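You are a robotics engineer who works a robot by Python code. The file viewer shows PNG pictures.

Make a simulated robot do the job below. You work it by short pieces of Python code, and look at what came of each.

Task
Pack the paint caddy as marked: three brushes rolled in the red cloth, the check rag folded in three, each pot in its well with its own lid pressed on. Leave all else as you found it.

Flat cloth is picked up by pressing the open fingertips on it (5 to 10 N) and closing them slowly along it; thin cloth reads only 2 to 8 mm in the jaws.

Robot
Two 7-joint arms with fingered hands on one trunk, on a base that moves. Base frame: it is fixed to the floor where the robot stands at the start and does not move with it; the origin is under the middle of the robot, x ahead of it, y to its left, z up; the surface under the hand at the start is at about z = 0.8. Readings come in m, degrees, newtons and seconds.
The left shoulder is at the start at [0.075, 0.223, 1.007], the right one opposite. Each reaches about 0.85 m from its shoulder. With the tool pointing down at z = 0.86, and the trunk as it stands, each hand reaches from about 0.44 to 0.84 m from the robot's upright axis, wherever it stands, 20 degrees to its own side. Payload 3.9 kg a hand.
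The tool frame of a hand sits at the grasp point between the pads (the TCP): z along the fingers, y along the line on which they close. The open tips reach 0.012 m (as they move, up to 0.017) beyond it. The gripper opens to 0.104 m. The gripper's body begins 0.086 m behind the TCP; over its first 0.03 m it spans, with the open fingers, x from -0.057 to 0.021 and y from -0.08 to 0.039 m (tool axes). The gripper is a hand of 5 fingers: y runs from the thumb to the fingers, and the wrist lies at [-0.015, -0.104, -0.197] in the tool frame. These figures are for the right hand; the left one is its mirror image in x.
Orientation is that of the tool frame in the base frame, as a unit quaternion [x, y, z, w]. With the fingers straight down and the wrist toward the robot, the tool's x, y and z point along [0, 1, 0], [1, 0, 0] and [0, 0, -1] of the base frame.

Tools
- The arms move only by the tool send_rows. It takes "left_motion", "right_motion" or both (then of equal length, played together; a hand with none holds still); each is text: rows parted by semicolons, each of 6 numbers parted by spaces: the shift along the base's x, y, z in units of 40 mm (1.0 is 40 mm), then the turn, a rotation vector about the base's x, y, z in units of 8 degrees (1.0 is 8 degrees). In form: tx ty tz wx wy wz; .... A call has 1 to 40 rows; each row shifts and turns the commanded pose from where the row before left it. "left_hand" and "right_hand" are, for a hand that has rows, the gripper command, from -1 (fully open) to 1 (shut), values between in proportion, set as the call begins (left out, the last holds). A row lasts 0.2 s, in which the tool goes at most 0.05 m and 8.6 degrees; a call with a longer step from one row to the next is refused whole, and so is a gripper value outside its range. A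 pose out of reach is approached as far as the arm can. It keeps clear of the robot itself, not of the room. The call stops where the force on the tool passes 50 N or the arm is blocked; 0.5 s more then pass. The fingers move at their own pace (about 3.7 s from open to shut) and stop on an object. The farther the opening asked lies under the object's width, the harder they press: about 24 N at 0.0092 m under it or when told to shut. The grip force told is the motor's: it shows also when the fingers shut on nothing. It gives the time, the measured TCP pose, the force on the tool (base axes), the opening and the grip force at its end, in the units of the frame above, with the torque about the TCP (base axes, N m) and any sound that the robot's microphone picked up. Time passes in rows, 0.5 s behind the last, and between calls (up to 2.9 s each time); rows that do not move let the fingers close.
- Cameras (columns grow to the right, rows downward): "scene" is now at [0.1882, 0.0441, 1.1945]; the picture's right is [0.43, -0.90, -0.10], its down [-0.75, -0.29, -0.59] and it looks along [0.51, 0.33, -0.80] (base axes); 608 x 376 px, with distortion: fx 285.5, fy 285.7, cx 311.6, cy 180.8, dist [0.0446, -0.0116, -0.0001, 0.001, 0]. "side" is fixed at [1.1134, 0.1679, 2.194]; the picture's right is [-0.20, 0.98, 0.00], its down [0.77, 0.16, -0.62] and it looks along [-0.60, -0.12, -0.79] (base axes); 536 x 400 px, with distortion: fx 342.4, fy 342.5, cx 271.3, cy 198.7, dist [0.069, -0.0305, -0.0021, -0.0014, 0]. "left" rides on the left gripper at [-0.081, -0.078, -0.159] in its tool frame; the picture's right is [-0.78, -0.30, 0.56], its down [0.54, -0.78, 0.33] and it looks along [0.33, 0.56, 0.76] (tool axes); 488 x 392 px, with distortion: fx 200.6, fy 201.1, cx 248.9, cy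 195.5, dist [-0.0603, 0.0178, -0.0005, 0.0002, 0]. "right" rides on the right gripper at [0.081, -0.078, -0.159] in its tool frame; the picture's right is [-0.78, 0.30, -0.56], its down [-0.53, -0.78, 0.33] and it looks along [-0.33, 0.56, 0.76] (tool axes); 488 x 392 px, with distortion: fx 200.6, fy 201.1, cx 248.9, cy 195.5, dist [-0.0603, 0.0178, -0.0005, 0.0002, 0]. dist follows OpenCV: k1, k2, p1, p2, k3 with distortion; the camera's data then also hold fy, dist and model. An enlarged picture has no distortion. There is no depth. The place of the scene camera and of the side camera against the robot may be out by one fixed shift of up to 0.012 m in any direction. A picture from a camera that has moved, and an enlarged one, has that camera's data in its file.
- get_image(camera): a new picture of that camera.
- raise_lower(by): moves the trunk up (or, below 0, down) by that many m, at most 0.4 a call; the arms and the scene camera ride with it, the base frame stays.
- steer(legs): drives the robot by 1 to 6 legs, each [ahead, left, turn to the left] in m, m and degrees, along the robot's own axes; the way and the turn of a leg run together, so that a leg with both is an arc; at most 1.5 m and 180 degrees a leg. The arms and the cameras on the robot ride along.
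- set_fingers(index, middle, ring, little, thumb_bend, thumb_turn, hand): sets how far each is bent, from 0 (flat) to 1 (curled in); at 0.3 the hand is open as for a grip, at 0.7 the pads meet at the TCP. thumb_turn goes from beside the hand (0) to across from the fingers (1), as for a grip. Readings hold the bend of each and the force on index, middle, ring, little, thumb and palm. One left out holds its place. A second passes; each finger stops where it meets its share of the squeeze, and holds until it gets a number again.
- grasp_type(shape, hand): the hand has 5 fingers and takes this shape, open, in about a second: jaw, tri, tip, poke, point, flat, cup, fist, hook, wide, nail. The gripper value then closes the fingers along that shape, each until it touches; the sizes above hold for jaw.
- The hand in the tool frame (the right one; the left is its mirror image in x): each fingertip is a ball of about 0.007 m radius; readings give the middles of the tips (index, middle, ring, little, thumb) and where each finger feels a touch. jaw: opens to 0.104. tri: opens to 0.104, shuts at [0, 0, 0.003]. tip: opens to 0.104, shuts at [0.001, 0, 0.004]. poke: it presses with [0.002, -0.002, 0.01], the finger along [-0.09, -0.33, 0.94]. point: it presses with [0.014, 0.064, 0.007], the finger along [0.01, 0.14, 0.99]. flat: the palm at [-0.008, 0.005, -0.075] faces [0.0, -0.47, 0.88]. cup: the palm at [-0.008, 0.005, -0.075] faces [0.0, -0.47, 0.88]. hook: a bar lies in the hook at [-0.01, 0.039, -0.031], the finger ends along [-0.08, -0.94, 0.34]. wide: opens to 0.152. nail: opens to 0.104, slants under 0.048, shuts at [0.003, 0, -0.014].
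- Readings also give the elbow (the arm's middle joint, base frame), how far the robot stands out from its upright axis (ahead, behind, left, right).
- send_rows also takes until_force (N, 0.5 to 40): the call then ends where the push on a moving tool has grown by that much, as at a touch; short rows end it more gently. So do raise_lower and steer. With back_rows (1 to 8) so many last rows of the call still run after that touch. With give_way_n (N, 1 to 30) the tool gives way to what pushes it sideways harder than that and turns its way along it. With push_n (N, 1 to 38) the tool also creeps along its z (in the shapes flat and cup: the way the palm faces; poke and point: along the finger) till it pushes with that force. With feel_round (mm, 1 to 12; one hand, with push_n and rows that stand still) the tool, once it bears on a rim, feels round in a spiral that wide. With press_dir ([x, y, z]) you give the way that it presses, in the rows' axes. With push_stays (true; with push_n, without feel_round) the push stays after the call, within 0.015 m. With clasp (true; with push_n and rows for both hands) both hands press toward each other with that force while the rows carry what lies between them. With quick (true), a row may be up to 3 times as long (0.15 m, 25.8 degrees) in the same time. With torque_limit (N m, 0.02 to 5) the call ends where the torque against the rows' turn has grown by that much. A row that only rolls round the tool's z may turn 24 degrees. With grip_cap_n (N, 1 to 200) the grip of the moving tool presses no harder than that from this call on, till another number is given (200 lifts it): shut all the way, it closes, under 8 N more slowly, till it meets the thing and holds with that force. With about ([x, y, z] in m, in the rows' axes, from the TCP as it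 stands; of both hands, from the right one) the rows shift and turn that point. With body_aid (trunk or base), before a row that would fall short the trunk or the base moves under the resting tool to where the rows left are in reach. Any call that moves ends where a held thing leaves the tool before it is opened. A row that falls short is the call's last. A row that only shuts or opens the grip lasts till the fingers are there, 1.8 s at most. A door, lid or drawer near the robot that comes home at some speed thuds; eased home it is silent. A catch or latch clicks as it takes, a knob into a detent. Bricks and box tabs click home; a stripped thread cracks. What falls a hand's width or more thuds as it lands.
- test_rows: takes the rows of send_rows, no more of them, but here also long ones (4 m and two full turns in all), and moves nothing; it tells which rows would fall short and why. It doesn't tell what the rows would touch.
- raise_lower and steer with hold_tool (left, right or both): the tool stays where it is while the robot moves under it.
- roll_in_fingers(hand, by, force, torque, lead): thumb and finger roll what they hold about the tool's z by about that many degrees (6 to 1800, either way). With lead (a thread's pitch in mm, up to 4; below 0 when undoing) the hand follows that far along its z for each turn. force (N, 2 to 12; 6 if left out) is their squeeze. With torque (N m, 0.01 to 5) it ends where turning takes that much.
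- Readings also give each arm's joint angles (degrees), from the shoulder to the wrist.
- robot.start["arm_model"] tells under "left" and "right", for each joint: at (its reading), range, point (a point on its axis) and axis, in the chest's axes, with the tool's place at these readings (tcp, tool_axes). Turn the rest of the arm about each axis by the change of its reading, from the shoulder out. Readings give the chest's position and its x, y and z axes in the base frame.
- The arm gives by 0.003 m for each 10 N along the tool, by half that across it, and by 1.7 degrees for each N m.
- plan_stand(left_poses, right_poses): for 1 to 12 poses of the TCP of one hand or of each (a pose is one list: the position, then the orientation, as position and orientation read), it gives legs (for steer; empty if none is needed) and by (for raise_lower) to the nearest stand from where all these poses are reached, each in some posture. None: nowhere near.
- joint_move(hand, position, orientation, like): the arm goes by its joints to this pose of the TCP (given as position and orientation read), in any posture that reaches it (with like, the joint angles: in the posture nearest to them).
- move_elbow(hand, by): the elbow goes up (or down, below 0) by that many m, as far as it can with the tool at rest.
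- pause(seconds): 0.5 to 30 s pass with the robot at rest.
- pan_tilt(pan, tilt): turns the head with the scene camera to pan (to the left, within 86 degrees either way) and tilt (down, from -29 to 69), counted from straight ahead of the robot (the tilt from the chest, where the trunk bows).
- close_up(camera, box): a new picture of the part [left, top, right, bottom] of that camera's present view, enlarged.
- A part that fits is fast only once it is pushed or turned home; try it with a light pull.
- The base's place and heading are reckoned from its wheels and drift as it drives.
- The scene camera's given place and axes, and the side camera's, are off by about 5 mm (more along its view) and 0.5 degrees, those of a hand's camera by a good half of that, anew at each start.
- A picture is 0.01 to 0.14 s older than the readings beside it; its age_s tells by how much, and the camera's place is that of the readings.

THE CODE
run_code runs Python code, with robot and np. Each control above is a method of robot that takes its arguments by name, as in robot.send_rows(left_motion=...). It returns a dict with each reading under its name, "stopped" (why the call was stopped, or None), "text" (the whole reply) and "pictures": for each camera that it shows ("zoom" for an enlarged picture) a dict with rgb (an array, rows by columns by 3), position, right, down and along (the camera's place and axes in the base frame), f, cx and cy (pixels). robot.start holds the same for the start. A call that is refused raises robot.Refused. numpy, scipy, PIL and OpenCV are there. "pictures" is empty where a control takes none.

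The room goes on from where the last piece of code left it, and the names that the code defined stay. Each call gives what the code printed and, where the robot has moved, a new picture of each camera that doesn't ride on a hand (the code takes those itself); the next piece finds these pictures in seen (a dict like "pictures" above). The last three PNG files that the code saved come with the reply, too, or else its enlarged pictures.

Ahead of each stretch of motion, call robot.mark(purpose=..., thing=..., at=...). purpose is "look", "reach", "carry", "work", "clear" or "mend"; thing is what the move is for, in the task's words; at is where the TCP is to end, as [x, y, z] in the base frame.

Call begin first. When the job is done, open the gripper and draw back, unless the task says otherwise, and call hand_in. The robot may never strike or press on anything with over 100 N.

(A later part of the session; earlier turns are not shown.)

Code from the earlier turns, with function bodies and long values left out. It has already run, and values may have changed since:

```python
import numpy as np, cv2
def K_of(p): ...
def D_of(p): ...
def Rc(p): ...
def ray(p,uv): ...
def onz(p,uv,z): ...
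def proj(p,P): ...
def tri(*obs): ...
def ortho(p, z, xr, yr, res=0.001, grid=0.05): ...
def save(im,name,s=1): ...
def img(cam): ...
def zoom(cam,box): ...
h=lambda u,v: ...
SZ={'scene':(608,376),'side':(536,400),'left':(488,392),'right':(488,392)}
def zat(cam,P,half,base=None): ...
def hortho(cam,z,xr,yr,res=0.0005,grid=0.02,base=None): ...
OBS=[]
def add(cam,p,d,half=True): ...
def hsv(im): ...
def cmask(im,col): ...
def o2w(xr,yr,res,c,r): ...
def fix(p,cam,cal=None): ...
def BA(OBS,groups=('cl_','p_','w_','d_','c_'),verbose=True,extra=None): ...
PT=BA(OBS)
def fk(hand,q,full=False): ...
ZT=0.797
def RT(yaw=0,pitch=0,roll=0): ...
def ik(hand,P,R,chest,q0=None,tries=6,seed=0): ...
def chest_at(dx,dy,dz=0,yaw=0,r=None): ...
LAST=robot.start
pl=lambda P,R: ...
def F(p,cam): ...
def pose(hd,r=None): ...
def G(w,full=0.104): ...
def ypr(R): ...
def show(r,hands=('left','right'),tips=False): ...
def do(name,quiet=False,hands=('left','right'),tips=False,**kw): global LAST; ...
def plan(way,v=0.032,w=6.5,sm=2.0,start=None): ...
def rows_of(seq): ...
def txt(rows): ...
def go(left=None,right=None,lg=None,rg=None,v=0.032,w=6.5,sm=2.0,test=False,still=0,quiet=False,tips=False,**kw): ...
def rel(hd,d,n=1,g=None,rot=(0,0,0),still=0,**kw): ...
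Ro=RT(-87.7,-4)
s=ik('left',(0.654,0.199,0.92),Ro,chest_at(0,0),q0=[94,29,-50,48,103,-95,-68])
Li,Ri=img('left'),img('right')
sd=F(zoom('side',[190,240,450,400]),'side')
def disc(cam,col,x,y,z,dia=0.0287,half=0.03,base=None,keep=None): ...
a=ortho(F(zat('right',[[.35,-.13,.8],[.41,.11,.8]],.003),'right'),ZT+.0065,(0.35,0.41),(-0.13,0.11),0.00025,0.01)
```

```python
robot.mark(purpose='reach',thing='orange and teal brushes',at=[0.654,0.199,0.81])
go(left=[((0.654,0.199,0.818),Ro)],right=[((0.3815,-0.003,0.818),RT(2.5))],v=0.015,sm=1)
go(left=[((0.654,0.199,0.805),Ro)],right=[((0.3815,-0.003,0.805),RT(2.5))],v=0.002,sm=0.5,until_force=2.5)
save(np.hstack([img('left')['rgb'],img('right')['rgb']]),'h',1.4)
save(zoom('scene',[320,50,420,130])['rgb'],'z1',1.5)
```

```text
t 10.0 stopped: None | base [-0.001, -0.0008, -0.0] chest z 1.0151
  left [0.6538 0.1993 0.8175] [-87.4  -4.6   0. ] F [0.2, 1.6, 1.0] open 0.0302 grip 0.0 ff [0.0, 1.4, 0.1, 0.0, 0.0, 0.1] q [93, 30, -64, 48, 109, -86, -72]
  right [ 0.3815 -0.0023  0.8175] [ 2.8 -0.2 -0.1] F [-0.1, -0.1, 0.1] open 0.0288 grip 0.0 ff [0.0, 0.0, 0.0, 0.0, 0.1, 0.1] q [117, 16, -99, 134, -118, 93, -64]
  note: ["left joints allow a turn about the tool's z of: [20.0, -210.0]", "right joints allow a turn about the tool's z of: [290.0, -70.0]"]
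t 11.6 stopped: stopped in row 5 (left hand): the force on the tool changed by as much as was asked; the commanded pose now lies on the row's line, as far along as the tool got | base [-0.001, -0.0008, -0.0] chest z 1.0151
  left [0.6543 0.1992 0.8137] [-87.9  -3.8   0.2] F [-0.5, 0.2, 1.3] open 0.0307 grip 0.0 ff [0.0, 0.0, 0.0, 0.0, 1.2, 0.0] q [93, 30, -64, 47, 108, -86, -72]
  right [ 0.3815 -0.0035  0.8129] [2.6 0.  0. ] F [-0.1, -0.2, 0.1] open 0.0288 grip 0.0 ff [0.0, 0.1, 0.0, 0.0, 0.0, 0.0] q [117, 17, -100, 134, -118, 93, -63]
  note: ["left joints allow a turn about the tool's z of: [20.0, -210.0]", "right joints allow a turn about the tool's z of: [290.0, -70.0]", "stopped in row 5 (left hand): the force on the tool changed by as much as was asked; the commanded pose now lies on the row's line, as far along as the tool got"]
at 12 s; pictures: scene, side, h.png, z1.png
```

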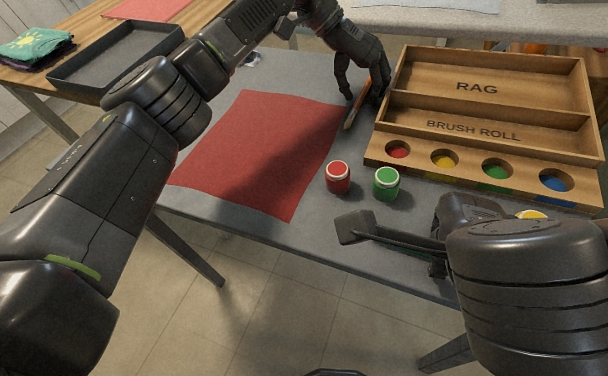

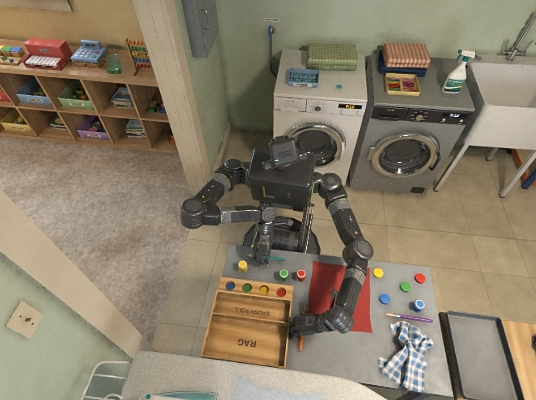

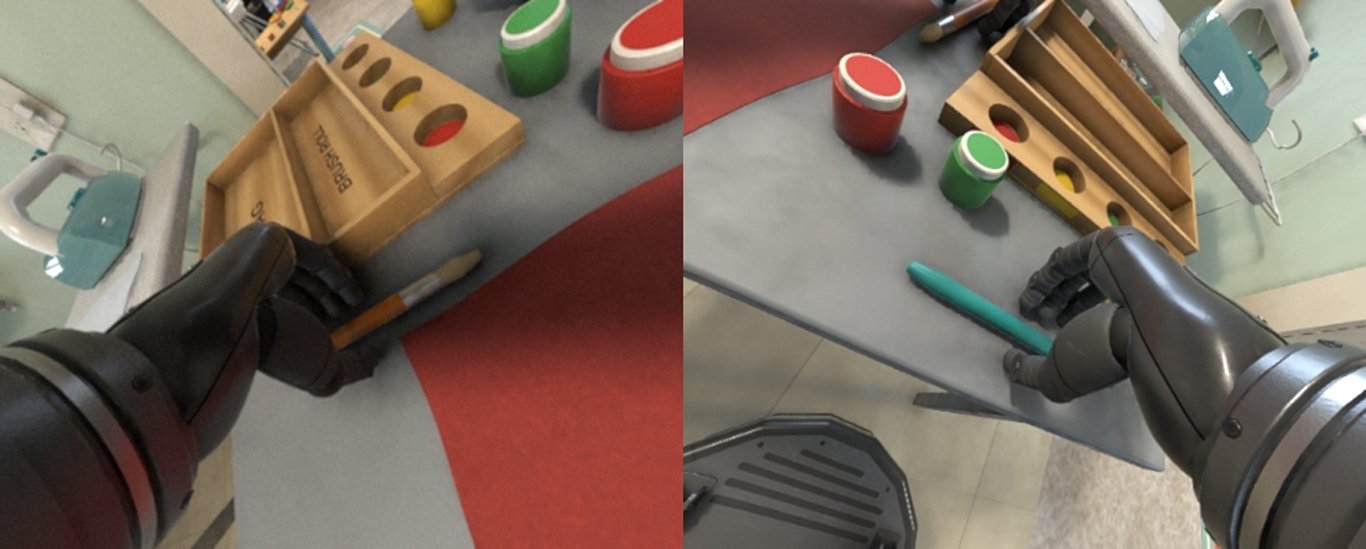

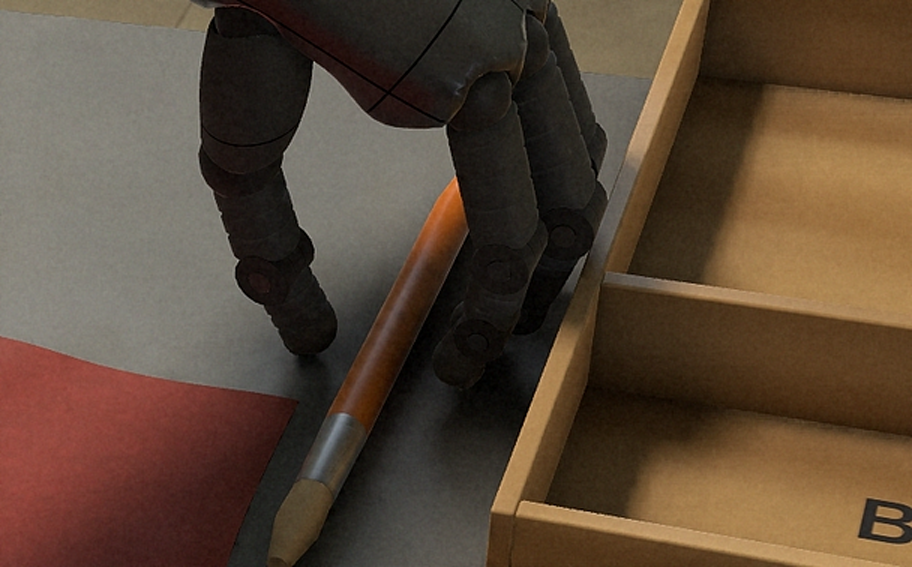

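```python
robot.mark(purpose='reach',thing='orange and teal brushes',at=[0.654,0.199,0.812])
go(left=[((0.654,0.199,0.8125),RT(-87.7,-1))],right=[((0.3815,-0.003,0.8115),RT(2.5))],lg=G(0.006),rg=G(0.006),w=0.8,sm=1,still=4,grip_cap_n=12,tips=True)
save(np.hstack([img('left')['rgb'],img('right')['rgb']]),'h',1.4)
```

```text
t 13.5 stopped: None | base [-0.001, -0.0008, -0.0] chest z 1.0151
  left [0.6536 0.1986 0.8128] [-87.4  -1.4  -0. ] F [-0.2, 0.1, 0.0] open 0.0106 grip 12.1 ff [6.1, 3.0, 0.8, 0.0, 9.7, 0.0] q [94, 30, -65, 48, 106, -86, -70]
    tips [[-0.0059, 0.011, 0.0037], [0.0118, 0.0105, 0.0036], [0.0281, 0.0102, -0.0001], [0.0419, 0.0077, -0.0122], [-0.0006, -0.0128, 0.0016]] [0.67, 0.68, 0.69, 0.7, 0.65, 1.0]
  right [ 0.3816 -0.0029  0.812 ] [ 2.8 -0.   0.2] F [-0.1, 0.1, 0.6] open 0.0101 grip 11.1 ff [5.7, 2.6, 1.6, 0.1, 10.0, 0.1] q [117, 16, -100, 134, -118, 93, -63]
    tips [[0.0057, 0.0115, 0.0047], [-0.0113, 0.0123, 0.0041], [-0.0271, 0.0096, 0.0015], [-0.0421, 0.0084, -0.0121], [0.0009, -0.0124, 0.0024]] [0.66, 0.67, 0.69, 0.7, 0.66, 1.0]
  note: ["left joints allow a turn about the tool's z of: [20.0, -210.0]", "right joints allow a turn about the tool's z of: [290.0, -70.0]"]
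at 14 s; pictures: scene, side, h.png
```

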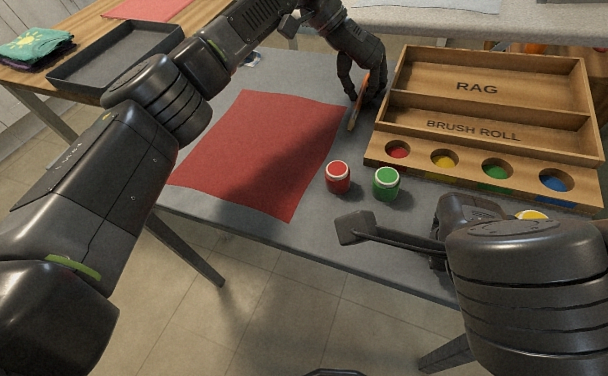

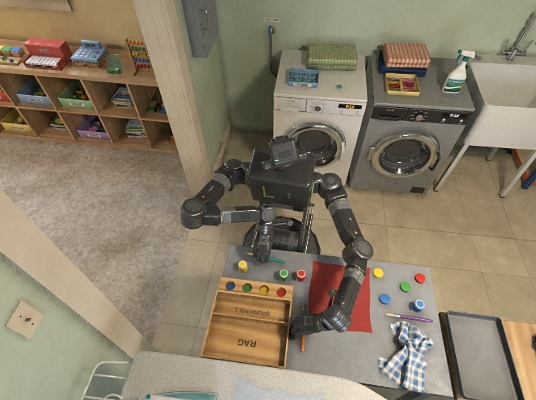

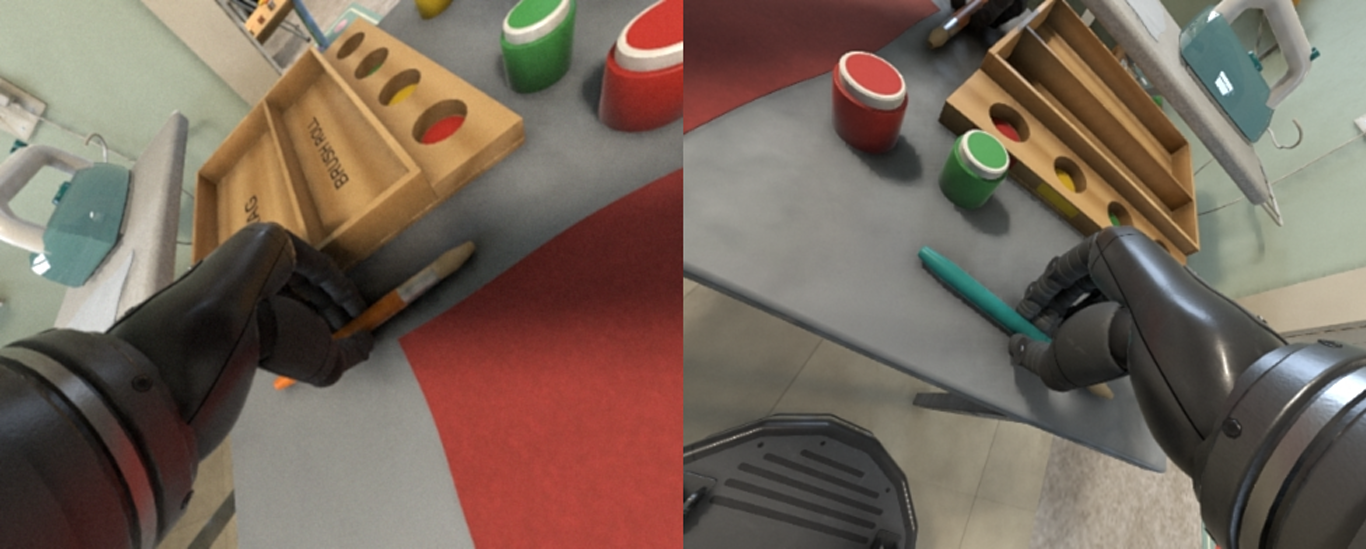

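```python
robot.mark(purpose='carry',thing='orange and teal brushes to the red cloth',at=[0.42,0.33,0.82])
go(left=[((0.654,0.205,0.87),None),((0.62,0.21,0.90),RT(-50)),((0.58,0.21,0.90),RT(0))],right=[((0.385,-0.003,0.87),None),((0.44,-0.003,0.89),None),((0.49,0.0,0.89),RT(8))],v=[0.02,0.03,0.03])
do('steer',legs=[[-0.09,0.33,0]])
do('pan_tilt',pan=0,tilt=35,quiet=True)
save(np.hstack([img('left')['rgb'],img('right')['rgb']]),'h',1.4)
```

```text
t 17.8 stopped: None | base [-0.001, -0.0008, -0.0] chest z 1.0156
  left [0.5803 0.2101 0.9001] [-0.2  0.4  0.2] F [0.0, 0.1, -0.4] open 0.0097 grip 9.5 ff [5.0, 2.2, 1.1, 0.0, 8.2, 0.0] q [104, 49, -74, 106, 64, -85, 54]
  right [4.898e-01 5.000e-04 8.891e-01] [ 7.5  0.  -0.2] F [-0.1, -0.2, 0.0] open 0.0097 grip 9.8 ff [4.7, 2.0, 1.8, 0.0, 8.4, 0.0] q [120, 23, -93, 114, -111, 84, -94]
  note: ["left joints allow a turn about the tool's z of: [140.0, -140.0]", "right joints allow a turn about the tool's z of: [310.0, -50.0]"]
t 20.5 stopped: None | base [-0.0906, 0.3282, 0.2] chest z 1.0156
  left [0.4894 0.5391 0.9001] [-0.2  0.3 -0. ] F [-0.1, 0.1, -0.5] open 0.0098 grip 9.6 ff [5.6, 1.9, 1.1, 0.0, 8.5, 0.0] q [104, 49, -73, 106, 65, -85, 55]
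  right [0.3995 0.33   0.8898] [ 7.5 -0.1 -0.2] F [0.0, -0.2, -0.2] open 0.0099 grip 10.5 ff [5.3, 2.1, 1.4, 0.0, 8.9, 0.0] q [120, 23, -93, 114, -111, 84, -94]
at 22 s; pictures: scene, side, h.png
```

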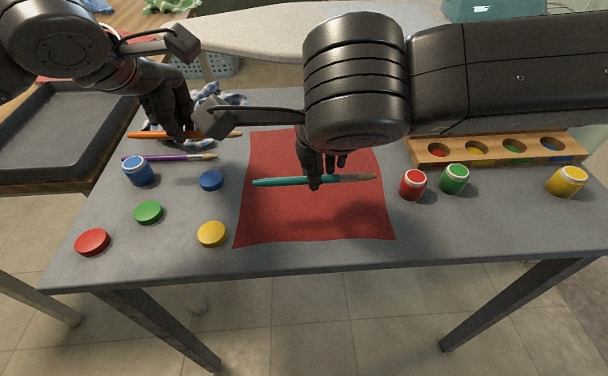

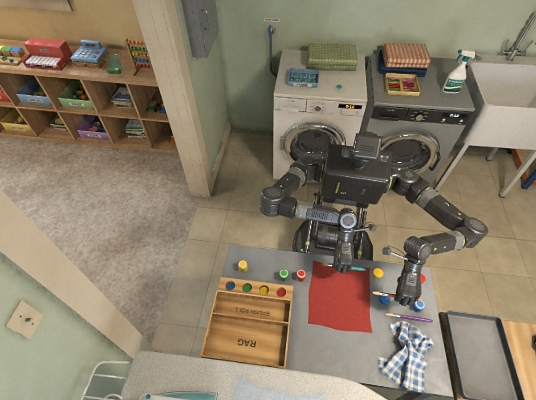

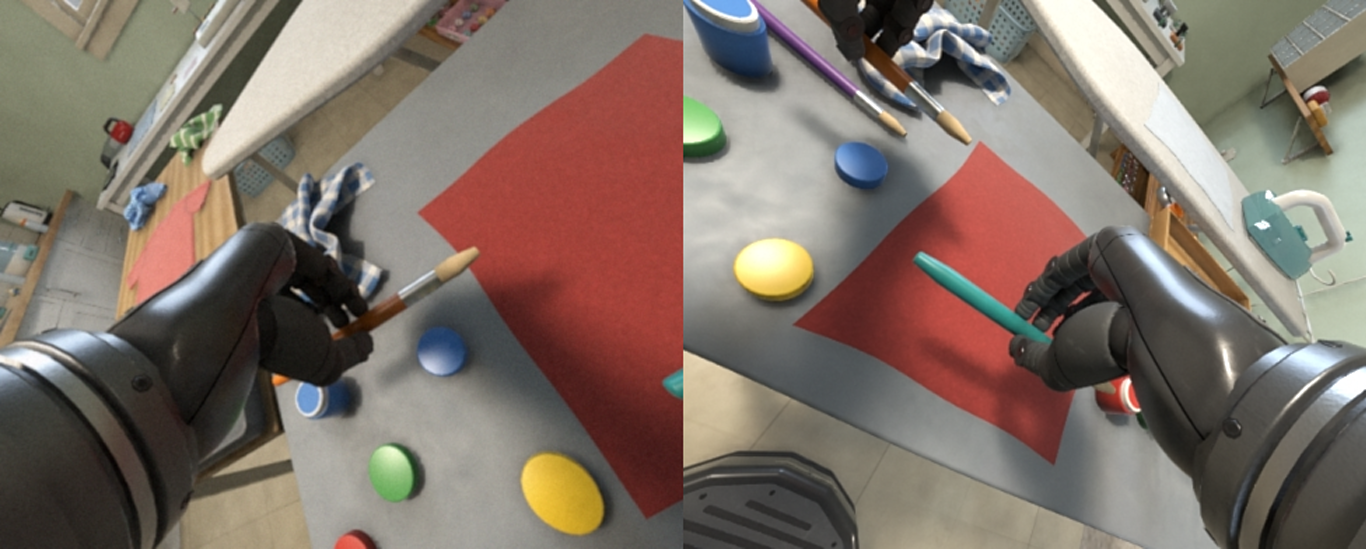

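```python
bases={c:img(c) for c in SZ}
def corner(cam,x,y,sx,sy,z=0.799,col='red',half=0.015):
    xr=(x-half,x+half);yr=(y-half,y+half);res=.0002
    p=F(zat(cam,[x,y,z],half+.01,bases[cam]),cam); o=ortho(p,z,xr,yr,res,0)
    m=cmask(o,col); k,lab,st,_=cv2.connectedComponentsWithStats(m); m=lab==1+np.argmax(st[1:,4])
    rr,cc=np.nonzero(m); i=np.argmax(-sx*rr-sy*cc); X,Y=o2w(xr,yr,res,cc[i],rr[i]); return p,proj(p,[X,Y,z])[0],np.round([X,Y],4)
CC={}
for n,(sx,sy),cams in [('cl_nl',(-1,1),('scene','left','right')),('cl_nr',(-1,-1),('scene','right')),('cl_fl',(1,1),('scene','left','right')),('cl_fr',(1,-1),('left',))]:
    ob=[]
    for cam in cams:
        p,uv,xy=corner(cam,*PT[n][:2],sx,sy); print(n,cam,xy,(xy-PT[n][:2]).round(4)); ob.append((p,uv)); OBS.append((cam,p['raw'],n+'B',uv))
    if len(ob)>1: print(tri(*ob))
zs=F(zat('scene',[[.4,.23,.886],[.49,.64,.9]],.01),'scene'); save(zs['rgb'],'z1',2)
save(ortho(zs,0.8865,(0.37,0.43),(0.22,0.44),0.00025,0.01),'o1')
save(ortho(zs,0.8965,(0.46,0.52),(0.42,0.65),0.00025,0.01),'o2')
```

```text
cl_nl scene [0.3317 0.4537] [-0.0032 -0.0014]
cl_nl left [0.3337 0.4523] [-0.0012 -0.0028]
cl_nl right [0.3353 0.4507] [ 0.0004 -0.0044]
(array([0.3338, 0.4526, 0.7971]), [0.002, 0.0007, 0.0022])
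cl_nr scene [0.3476 0.2017] [-0.0026 -0.0008]
cl_nr right [0.3508 0.1991] [ 0.0006 -0.0034]
(array([0.3498, 0.2002, 0.7982]), [0.0017, 0.0017])
cl_fl scene [0.6145 0.4676] [-0.0038 -0.001 ]
cl_fl left [0.6165 0.4664] [-0.0018 -0.0022]
cl_fl right [0.6189 0.4646] [ 0.0006 -0.004 ]
(array([0.6157, 0.4661, 0.7998]), [0.0021, 0.0003, 0.0023])
cl_fr left [0.6321 0.2153] [-0.0018 -0.0014]
at 22 s; pictures: z1.png, o1.png, o2.png
```

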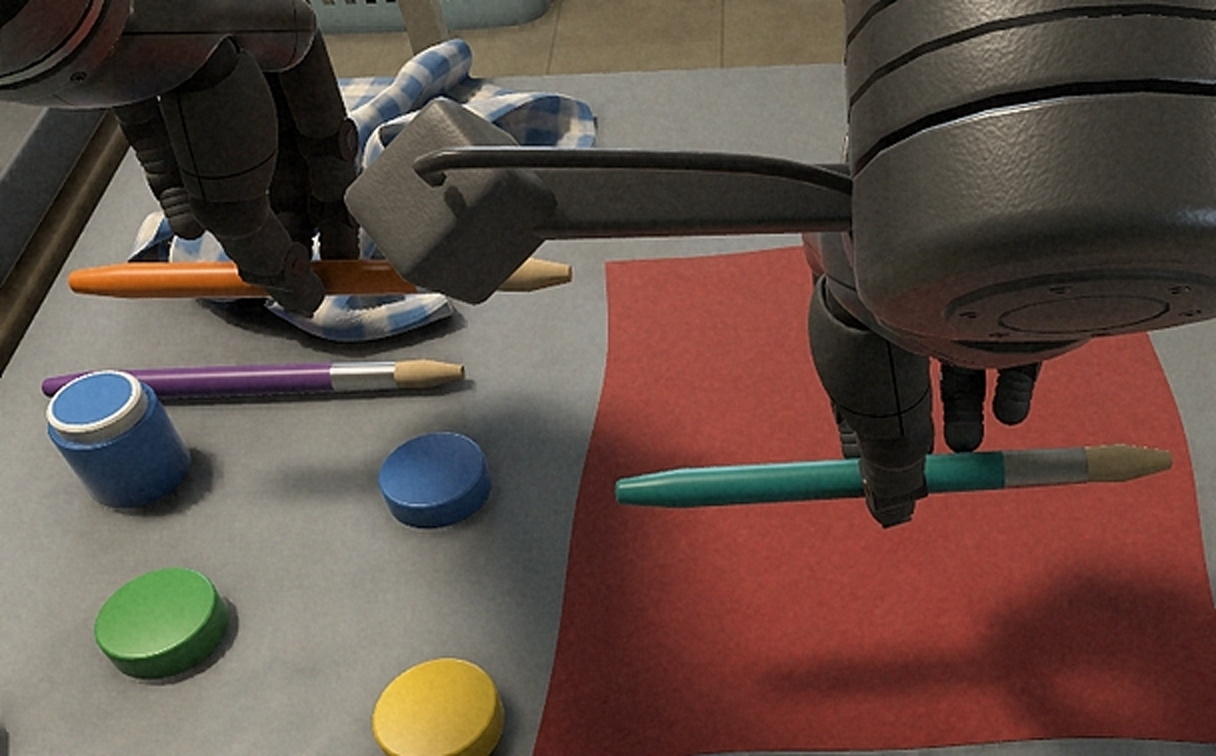

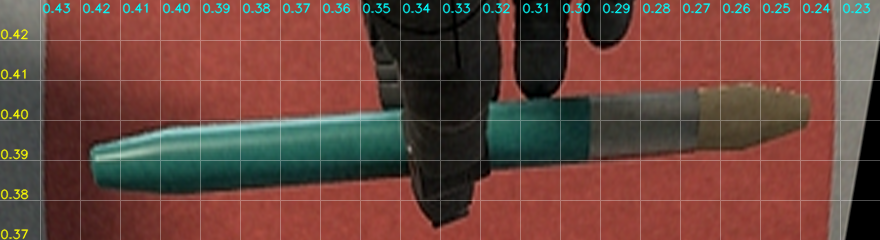

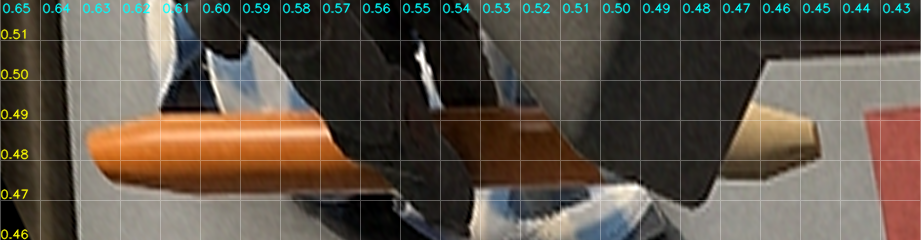

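```python
CY=3.4
def CU(u,s=0,z=0.814):
    a=np.radians(CY); return np.array([0.346+u*np.cos(a)-s*np.sin(a),0.327+u*np.sin(a)+s*np.cos(a),z])
robot.mark(purpose='carry',thing='teal brush onto the red cloth',at=CU(0.056).tolist())
go(right=[(CU(0.057,0.001,0.822),RT(6.4))],v=0.02,sm=1.5,quiet=True)
go(right=[(CU(0.057,0.001,0.811),RT(6.4))],v=0.003,sm=0.5,until_force=1.5)
save(np.hstack([img('left')['rgb'],img('right')['rgb']]),'h',1.4)
```

```text
t 24.8 stopped: stopped in row 5 (right hand): the force on the tool changed by as much as was asked; the commanded pose now lies on the row's line, as far along as the tool got | base [-0.0906, 0.3283, 0.2] chest z 1.0156
  right [0.4033 0.3316 0.8124] [ 6.3  0.  -0.2] F [-0.4, -0.2, 1.1] open 0.0101 grip 9.6 ff [5.3, 2.8, 0.6, 0.1, 9.4, 0.0] q [113, 21, -99, 115, -122, 81, -87]
  note: ["right joints allow a turn about the tool's z of: [300.0, -60.0]", "stopped in row 5 (right hand): the force on the tool changed by as much as was asked; the commanded pose now lies on the row's line, as far along as the tool got"]
at 25 s; pictures: scene, side, h.png
```

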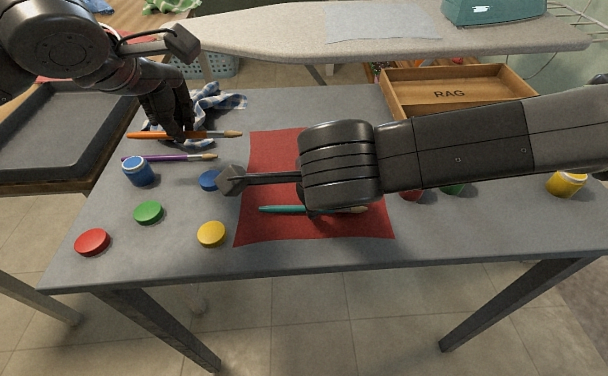

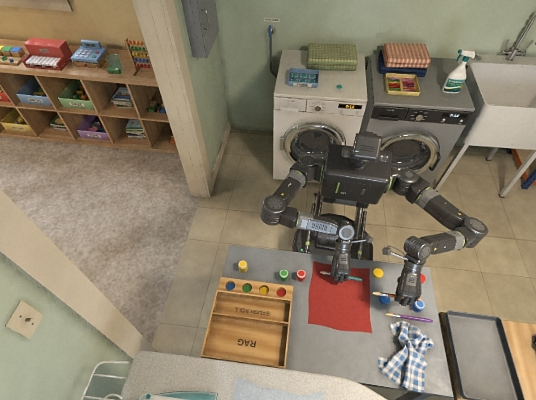

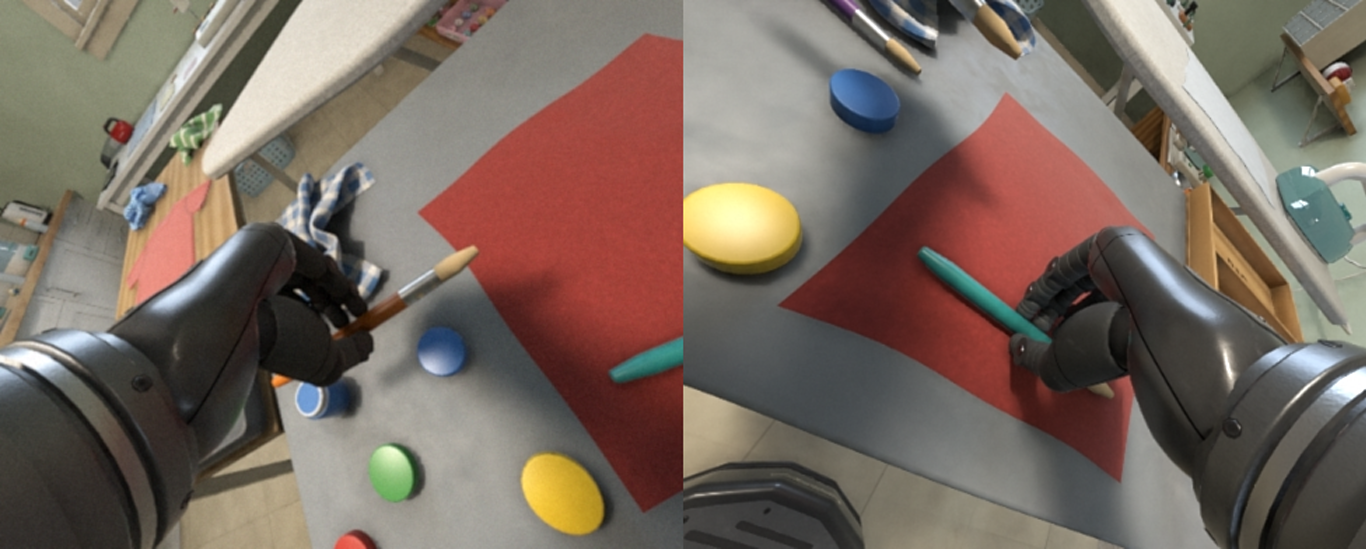

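```python
ims=[ortho(F(zat(c,[[.37,.22,.8],[.44,.44,.8]],.003),c),0.807,(0.37,0.44),(0.22,0.44),0.00025,0.01) for c in ('scene','right','side')]
save(np.vstack(ims),'o1')
ims=[ortho(F(zat(c,[[.46,.42,.9],[.52,.65,.9]],.003),c),0.8945,(0.46,0.52),(0.42,0.65),0.00025,0.01) for c in ('scene','left','side')]
save(np.vstack(ims),'o2')
```

```text
at 25 s; pictures: o1.png, o2.png
```

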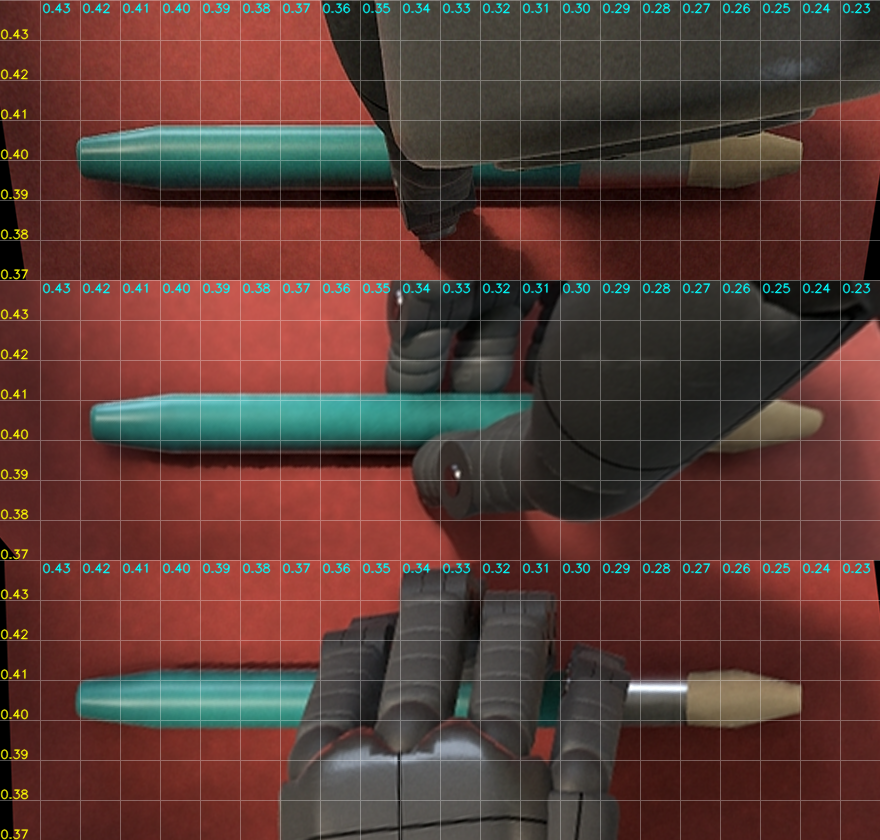

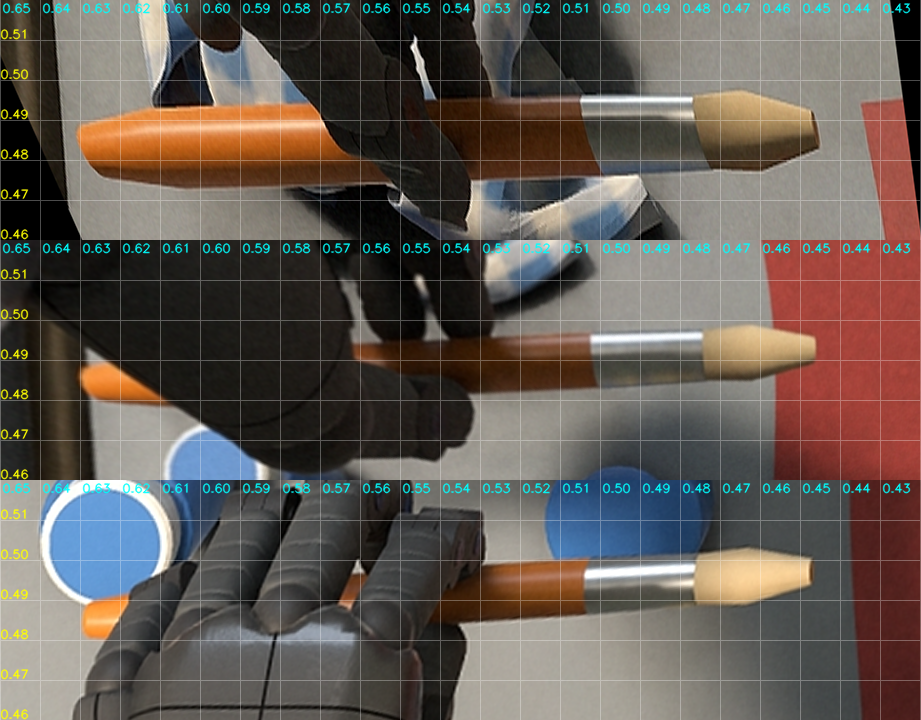

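```python
rel('right',(0,0,0.0012),n=1,rot=(0,0,3),quiet=True)
robot.mark(purpose='clear',thing='teal brush',at=[0.40,0.08,0.90])
rel('right',(0,0,0),n=2,g=G(0.026),quiet=True)
go(right=[(CU(0.057,0,0.88),None),((0.40,0.08,0.91),RT(20))],v=[0.022,0.035],quiet=True)
robot.mark(purpose='carry',thing='orange brush onto the red cloth',at=CU(0.089).tolist())
go(left=[(CU(0.092,0.02,0.875),RT(0.4)),(CU(0.090,0,0.85),None),(CU(0.090,0,0.823),None)],v=[0.032,0.02,0.015],quiet=True)
go(left=[(CU(0.090,0,0.811),None)],v=0.003,sm=0.5,until_force=1.5)
save(np.hstack([img('left')['rgb'],img('right')['rgb']]),'h',1.4)
ims=[ortho(F(zat(c,[[.37,.22,.8],[.46,.44,.8]],.003),c),0.807,(0.37,0.46),(0.22,0.44),0.00025,0.01) for c in ('left','side')]
save(np.vstack(ims),'o1')
```

```text
t 36.1 stopped: stopped in row 5 (left hand): the force on the tool changed by as much as was asked; the commanded pose now lies on the row's line, as far along as the tool got | base [-0.0906, 0.3283, 0.2] chest z 1.0147
  left [0.435 0.332 0.813] [ 0.4  0.  -0.2] F [-0.5, 0.0, 1.2] open 0.0099 grip 10.1 ff [5.8, 2.0, 0.9, 0.0, 9.1, 0.0] q [98, 20, -84, 109, 50, -94, 85]
  note: ["left joints allow a turn about the tool's z of: [220.0, -110.0]", "stopped in row 5 (left hand): the force on the tool changed by as much as was asked; the commanded pose now lies on the row's line, as far along as the tool got"]
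at 36 s; pictures: scene, side, h.png, o1.png
```

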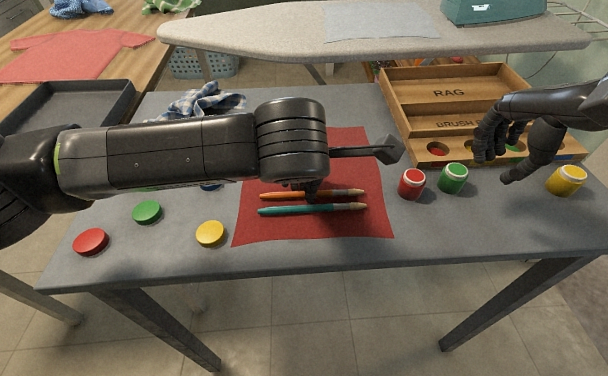

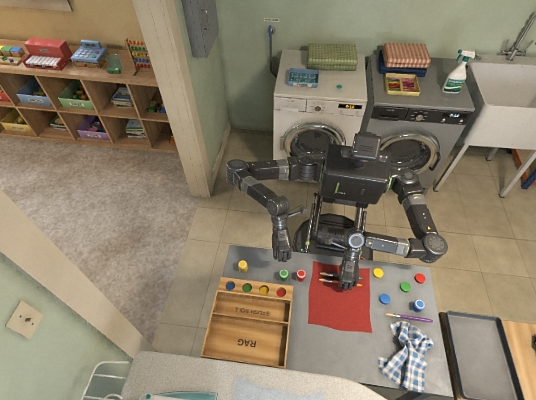

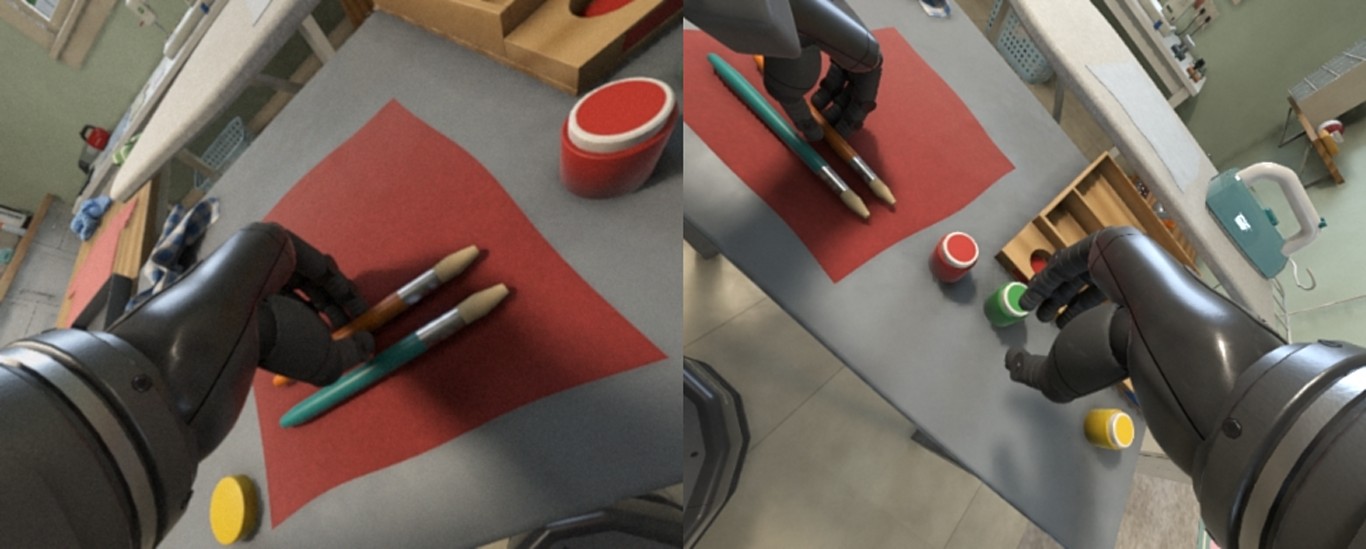

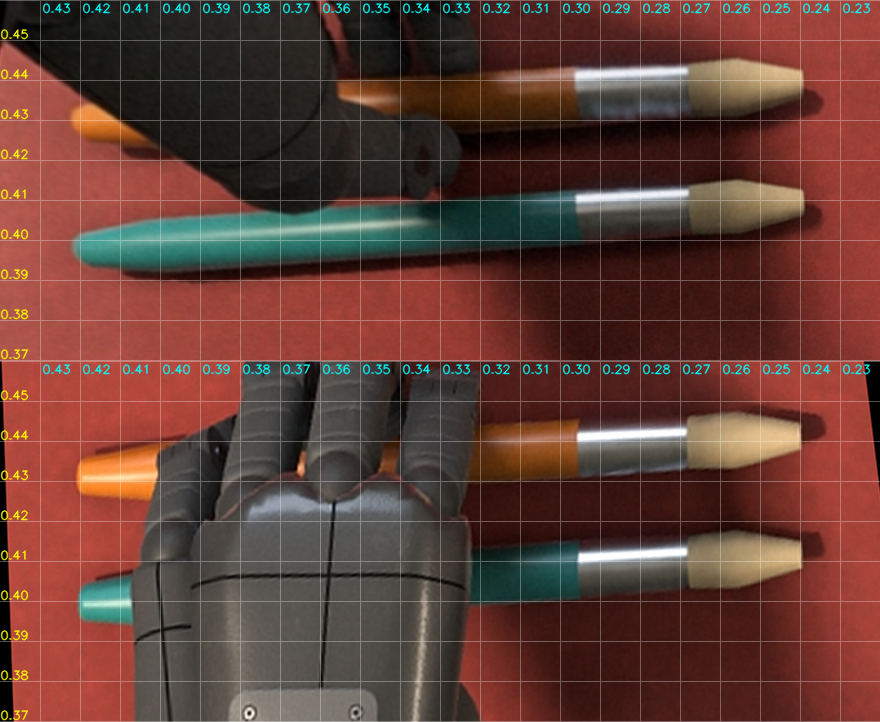

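```python
robot.mark(purpose='clear',thing='orange brush',at=CU(0.09,0,0.87).tolist())
rel('left',(0.0015,0,0.001),n=2,g=G(0.022),quiet=True)
robot.mark(purpose='reach',thing='purple brush',at=[0.528,0.598,0.812])
go(left=[(CU(0.092,0,0.875),None),((0.525,0.58,0.895),RT(2)),((0.528,0.598,0.865),RT(2))],v=[0.022,0.035,0.02])
save(np.hstack([img('left')['rgb'],img('right')['rgb']]),'h',1.4)
ims=[ortho(F(zat(c,[[.48,.5,.8],[.58,.72,.8]],.003),c),0.806,(0.48,0.58),(0.5,0.72),0.0003,0.01) for c in ('left','scene')]
save(np.vstack(ims),'o1')
```

```text
t 41.9 stopped: None | base [-0.0906, 0.3283, 0.2] chest z 1.0146
  left [0.5283 0.5975 0.8647] [1.9 0.1 0.4] F [-0.2, 0.0, -0.2] open 0.0218 grip 0.1 ff [0.0, 0.1, 0.1, 0.0, 0.1, 0.0] q [98, 53, -73, 98, 62, -78, 46]
  note: ["left joints allow a turn about the tool's z of: [120.0, -140.0]"]
at 42 s; pictures: scene, side, h.png, o1.png
```

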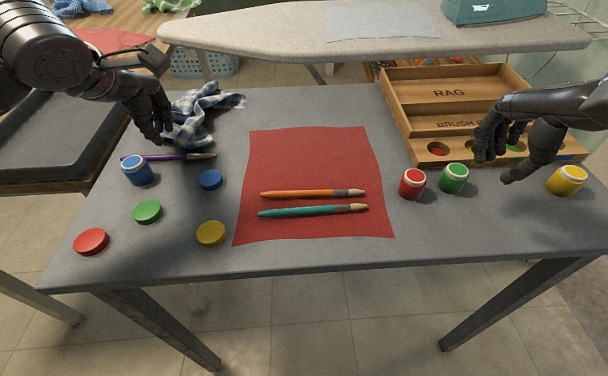

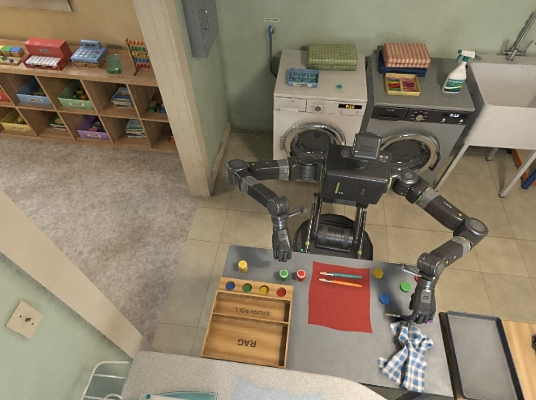

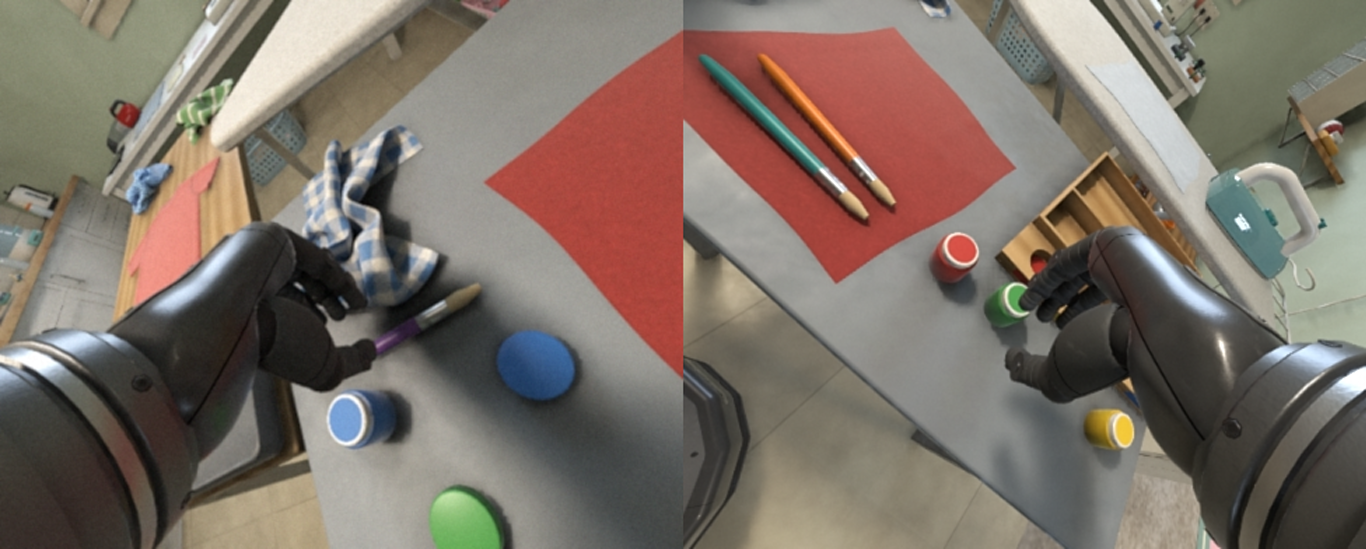

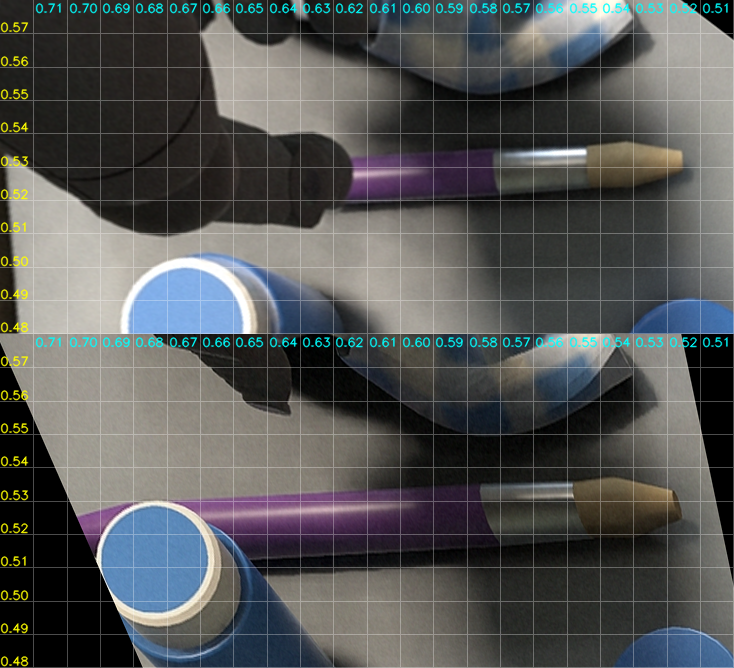

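```python
go(left=[((0.5275,0.599,0.82),RT(1.5))],v=0.012,sm=1,quiet=True)
go(left=[((0.5275,0.599,0.812),RT(1.5))],v=0.003,sm=0.5,until_force=2.5)
rel('left',(0,0,0),n=3,g=G(0.006),grip_cap_n=12)
assert 0.008<LAST['left_opening']<0.014
robot.mark(purpose='carry',thing='purple brush onto the red cloth',at=CU(0.121).tolist())
go(left=[((0.525,0.599,0.875),None),(CU(0.125,0.02,0.875),RT(0.4)),(CU(0.122,-0.006,0.845),None),(CU(0.122,-0.006,0.823),None)],v=[0.02,0.032,0.02,0.015],quiet=True)
go(left=[(CU(0.122,-0.006,0.811),None)],v=0.003,sm=0.5,until_force=1.5)
save(np.hstack([img('left')['rgb'],img('right')['rgb']]),'h',1.4)
ims=[ortho(F(zat(c,[[.39,.22,.8],[.49,.44,.8]],.003),c),0.807,(0.39,0.49),(0.22,0.44),0.00025,0.01) for c in ('left','side')]
save(np.vstack(ims),'o1')
```

```text
t 44.4 stopped: None | base [-0.0906, 0.3283, 0.2] chest z 1.0139
  left [0.528  0.5987 0.8121] [ 1.5 -0.2 -0.1] F [-0.1, 0.0, 0.6] open 0.0218 grip 0.1 ff [0.0, 0.0, 0.1, 0.0, 0.7, 0.1] q [94, 54, -76, 99, 58, -71, 48]
  note: ["left joints allow a turn about the tool's z of: [130.0, -140.0]"]
t 46.1 stopped: None | base [-0.0906, 0.3283, 0.2] chest z 1.0139
  left [0.528  0.5988 0.8124] [ 1.5 -0.2 -0.1] F [0.5, 0.2, 1.5] open 0.0069 grip 3.8 ff [5.1, 1.8, 1.3, 0.1, 8.3, 0.0] q [94, 54, -76, 99, 58, -71, 48]
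  note: ["left joints allow a turn about the tool's z of: [130.0, -140.0]"]
Traceback (most recent call last):
  File "code23", line 5, in <module>
    assert 0.008<LAST['left_opening']<0.014
           ^^^^^^^^^^^^^^^^^^^^^^^^^^^^^^^^
AssertionError
at 46 s; pictures: scene, side
```

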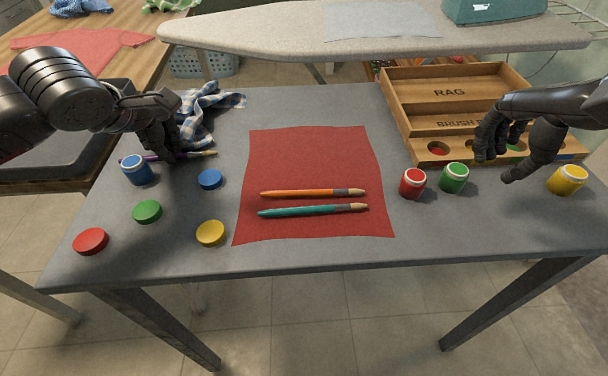

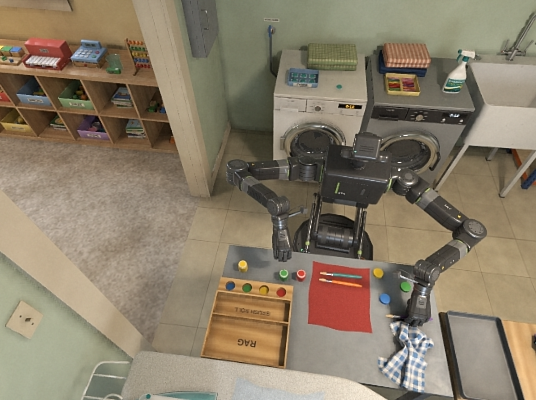

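```python
print(LAST['left_fingertips'],LAST['left_bend'])
save(zat('left',[0.528,0.59,0.81],0.05)['rgb'],'z1',2)
save(zat('scene',[0.528,0.6,0.81],0.07)['rgb'],'z2',2)
```

```text
[[-0.0053, 0.0107, 0.0043], [0.0106, 0.0105, 0.0039], [0.0282, 0.0081, -0.0005], [0.0429, 0.0067, -0.0119], [-0.0002, -0.0135, 0.0034]] [0.66, 0.68, 0.69, 0.71, 0.66, 1.0]
at 46 s; pictures: z1.png, z2.png
```

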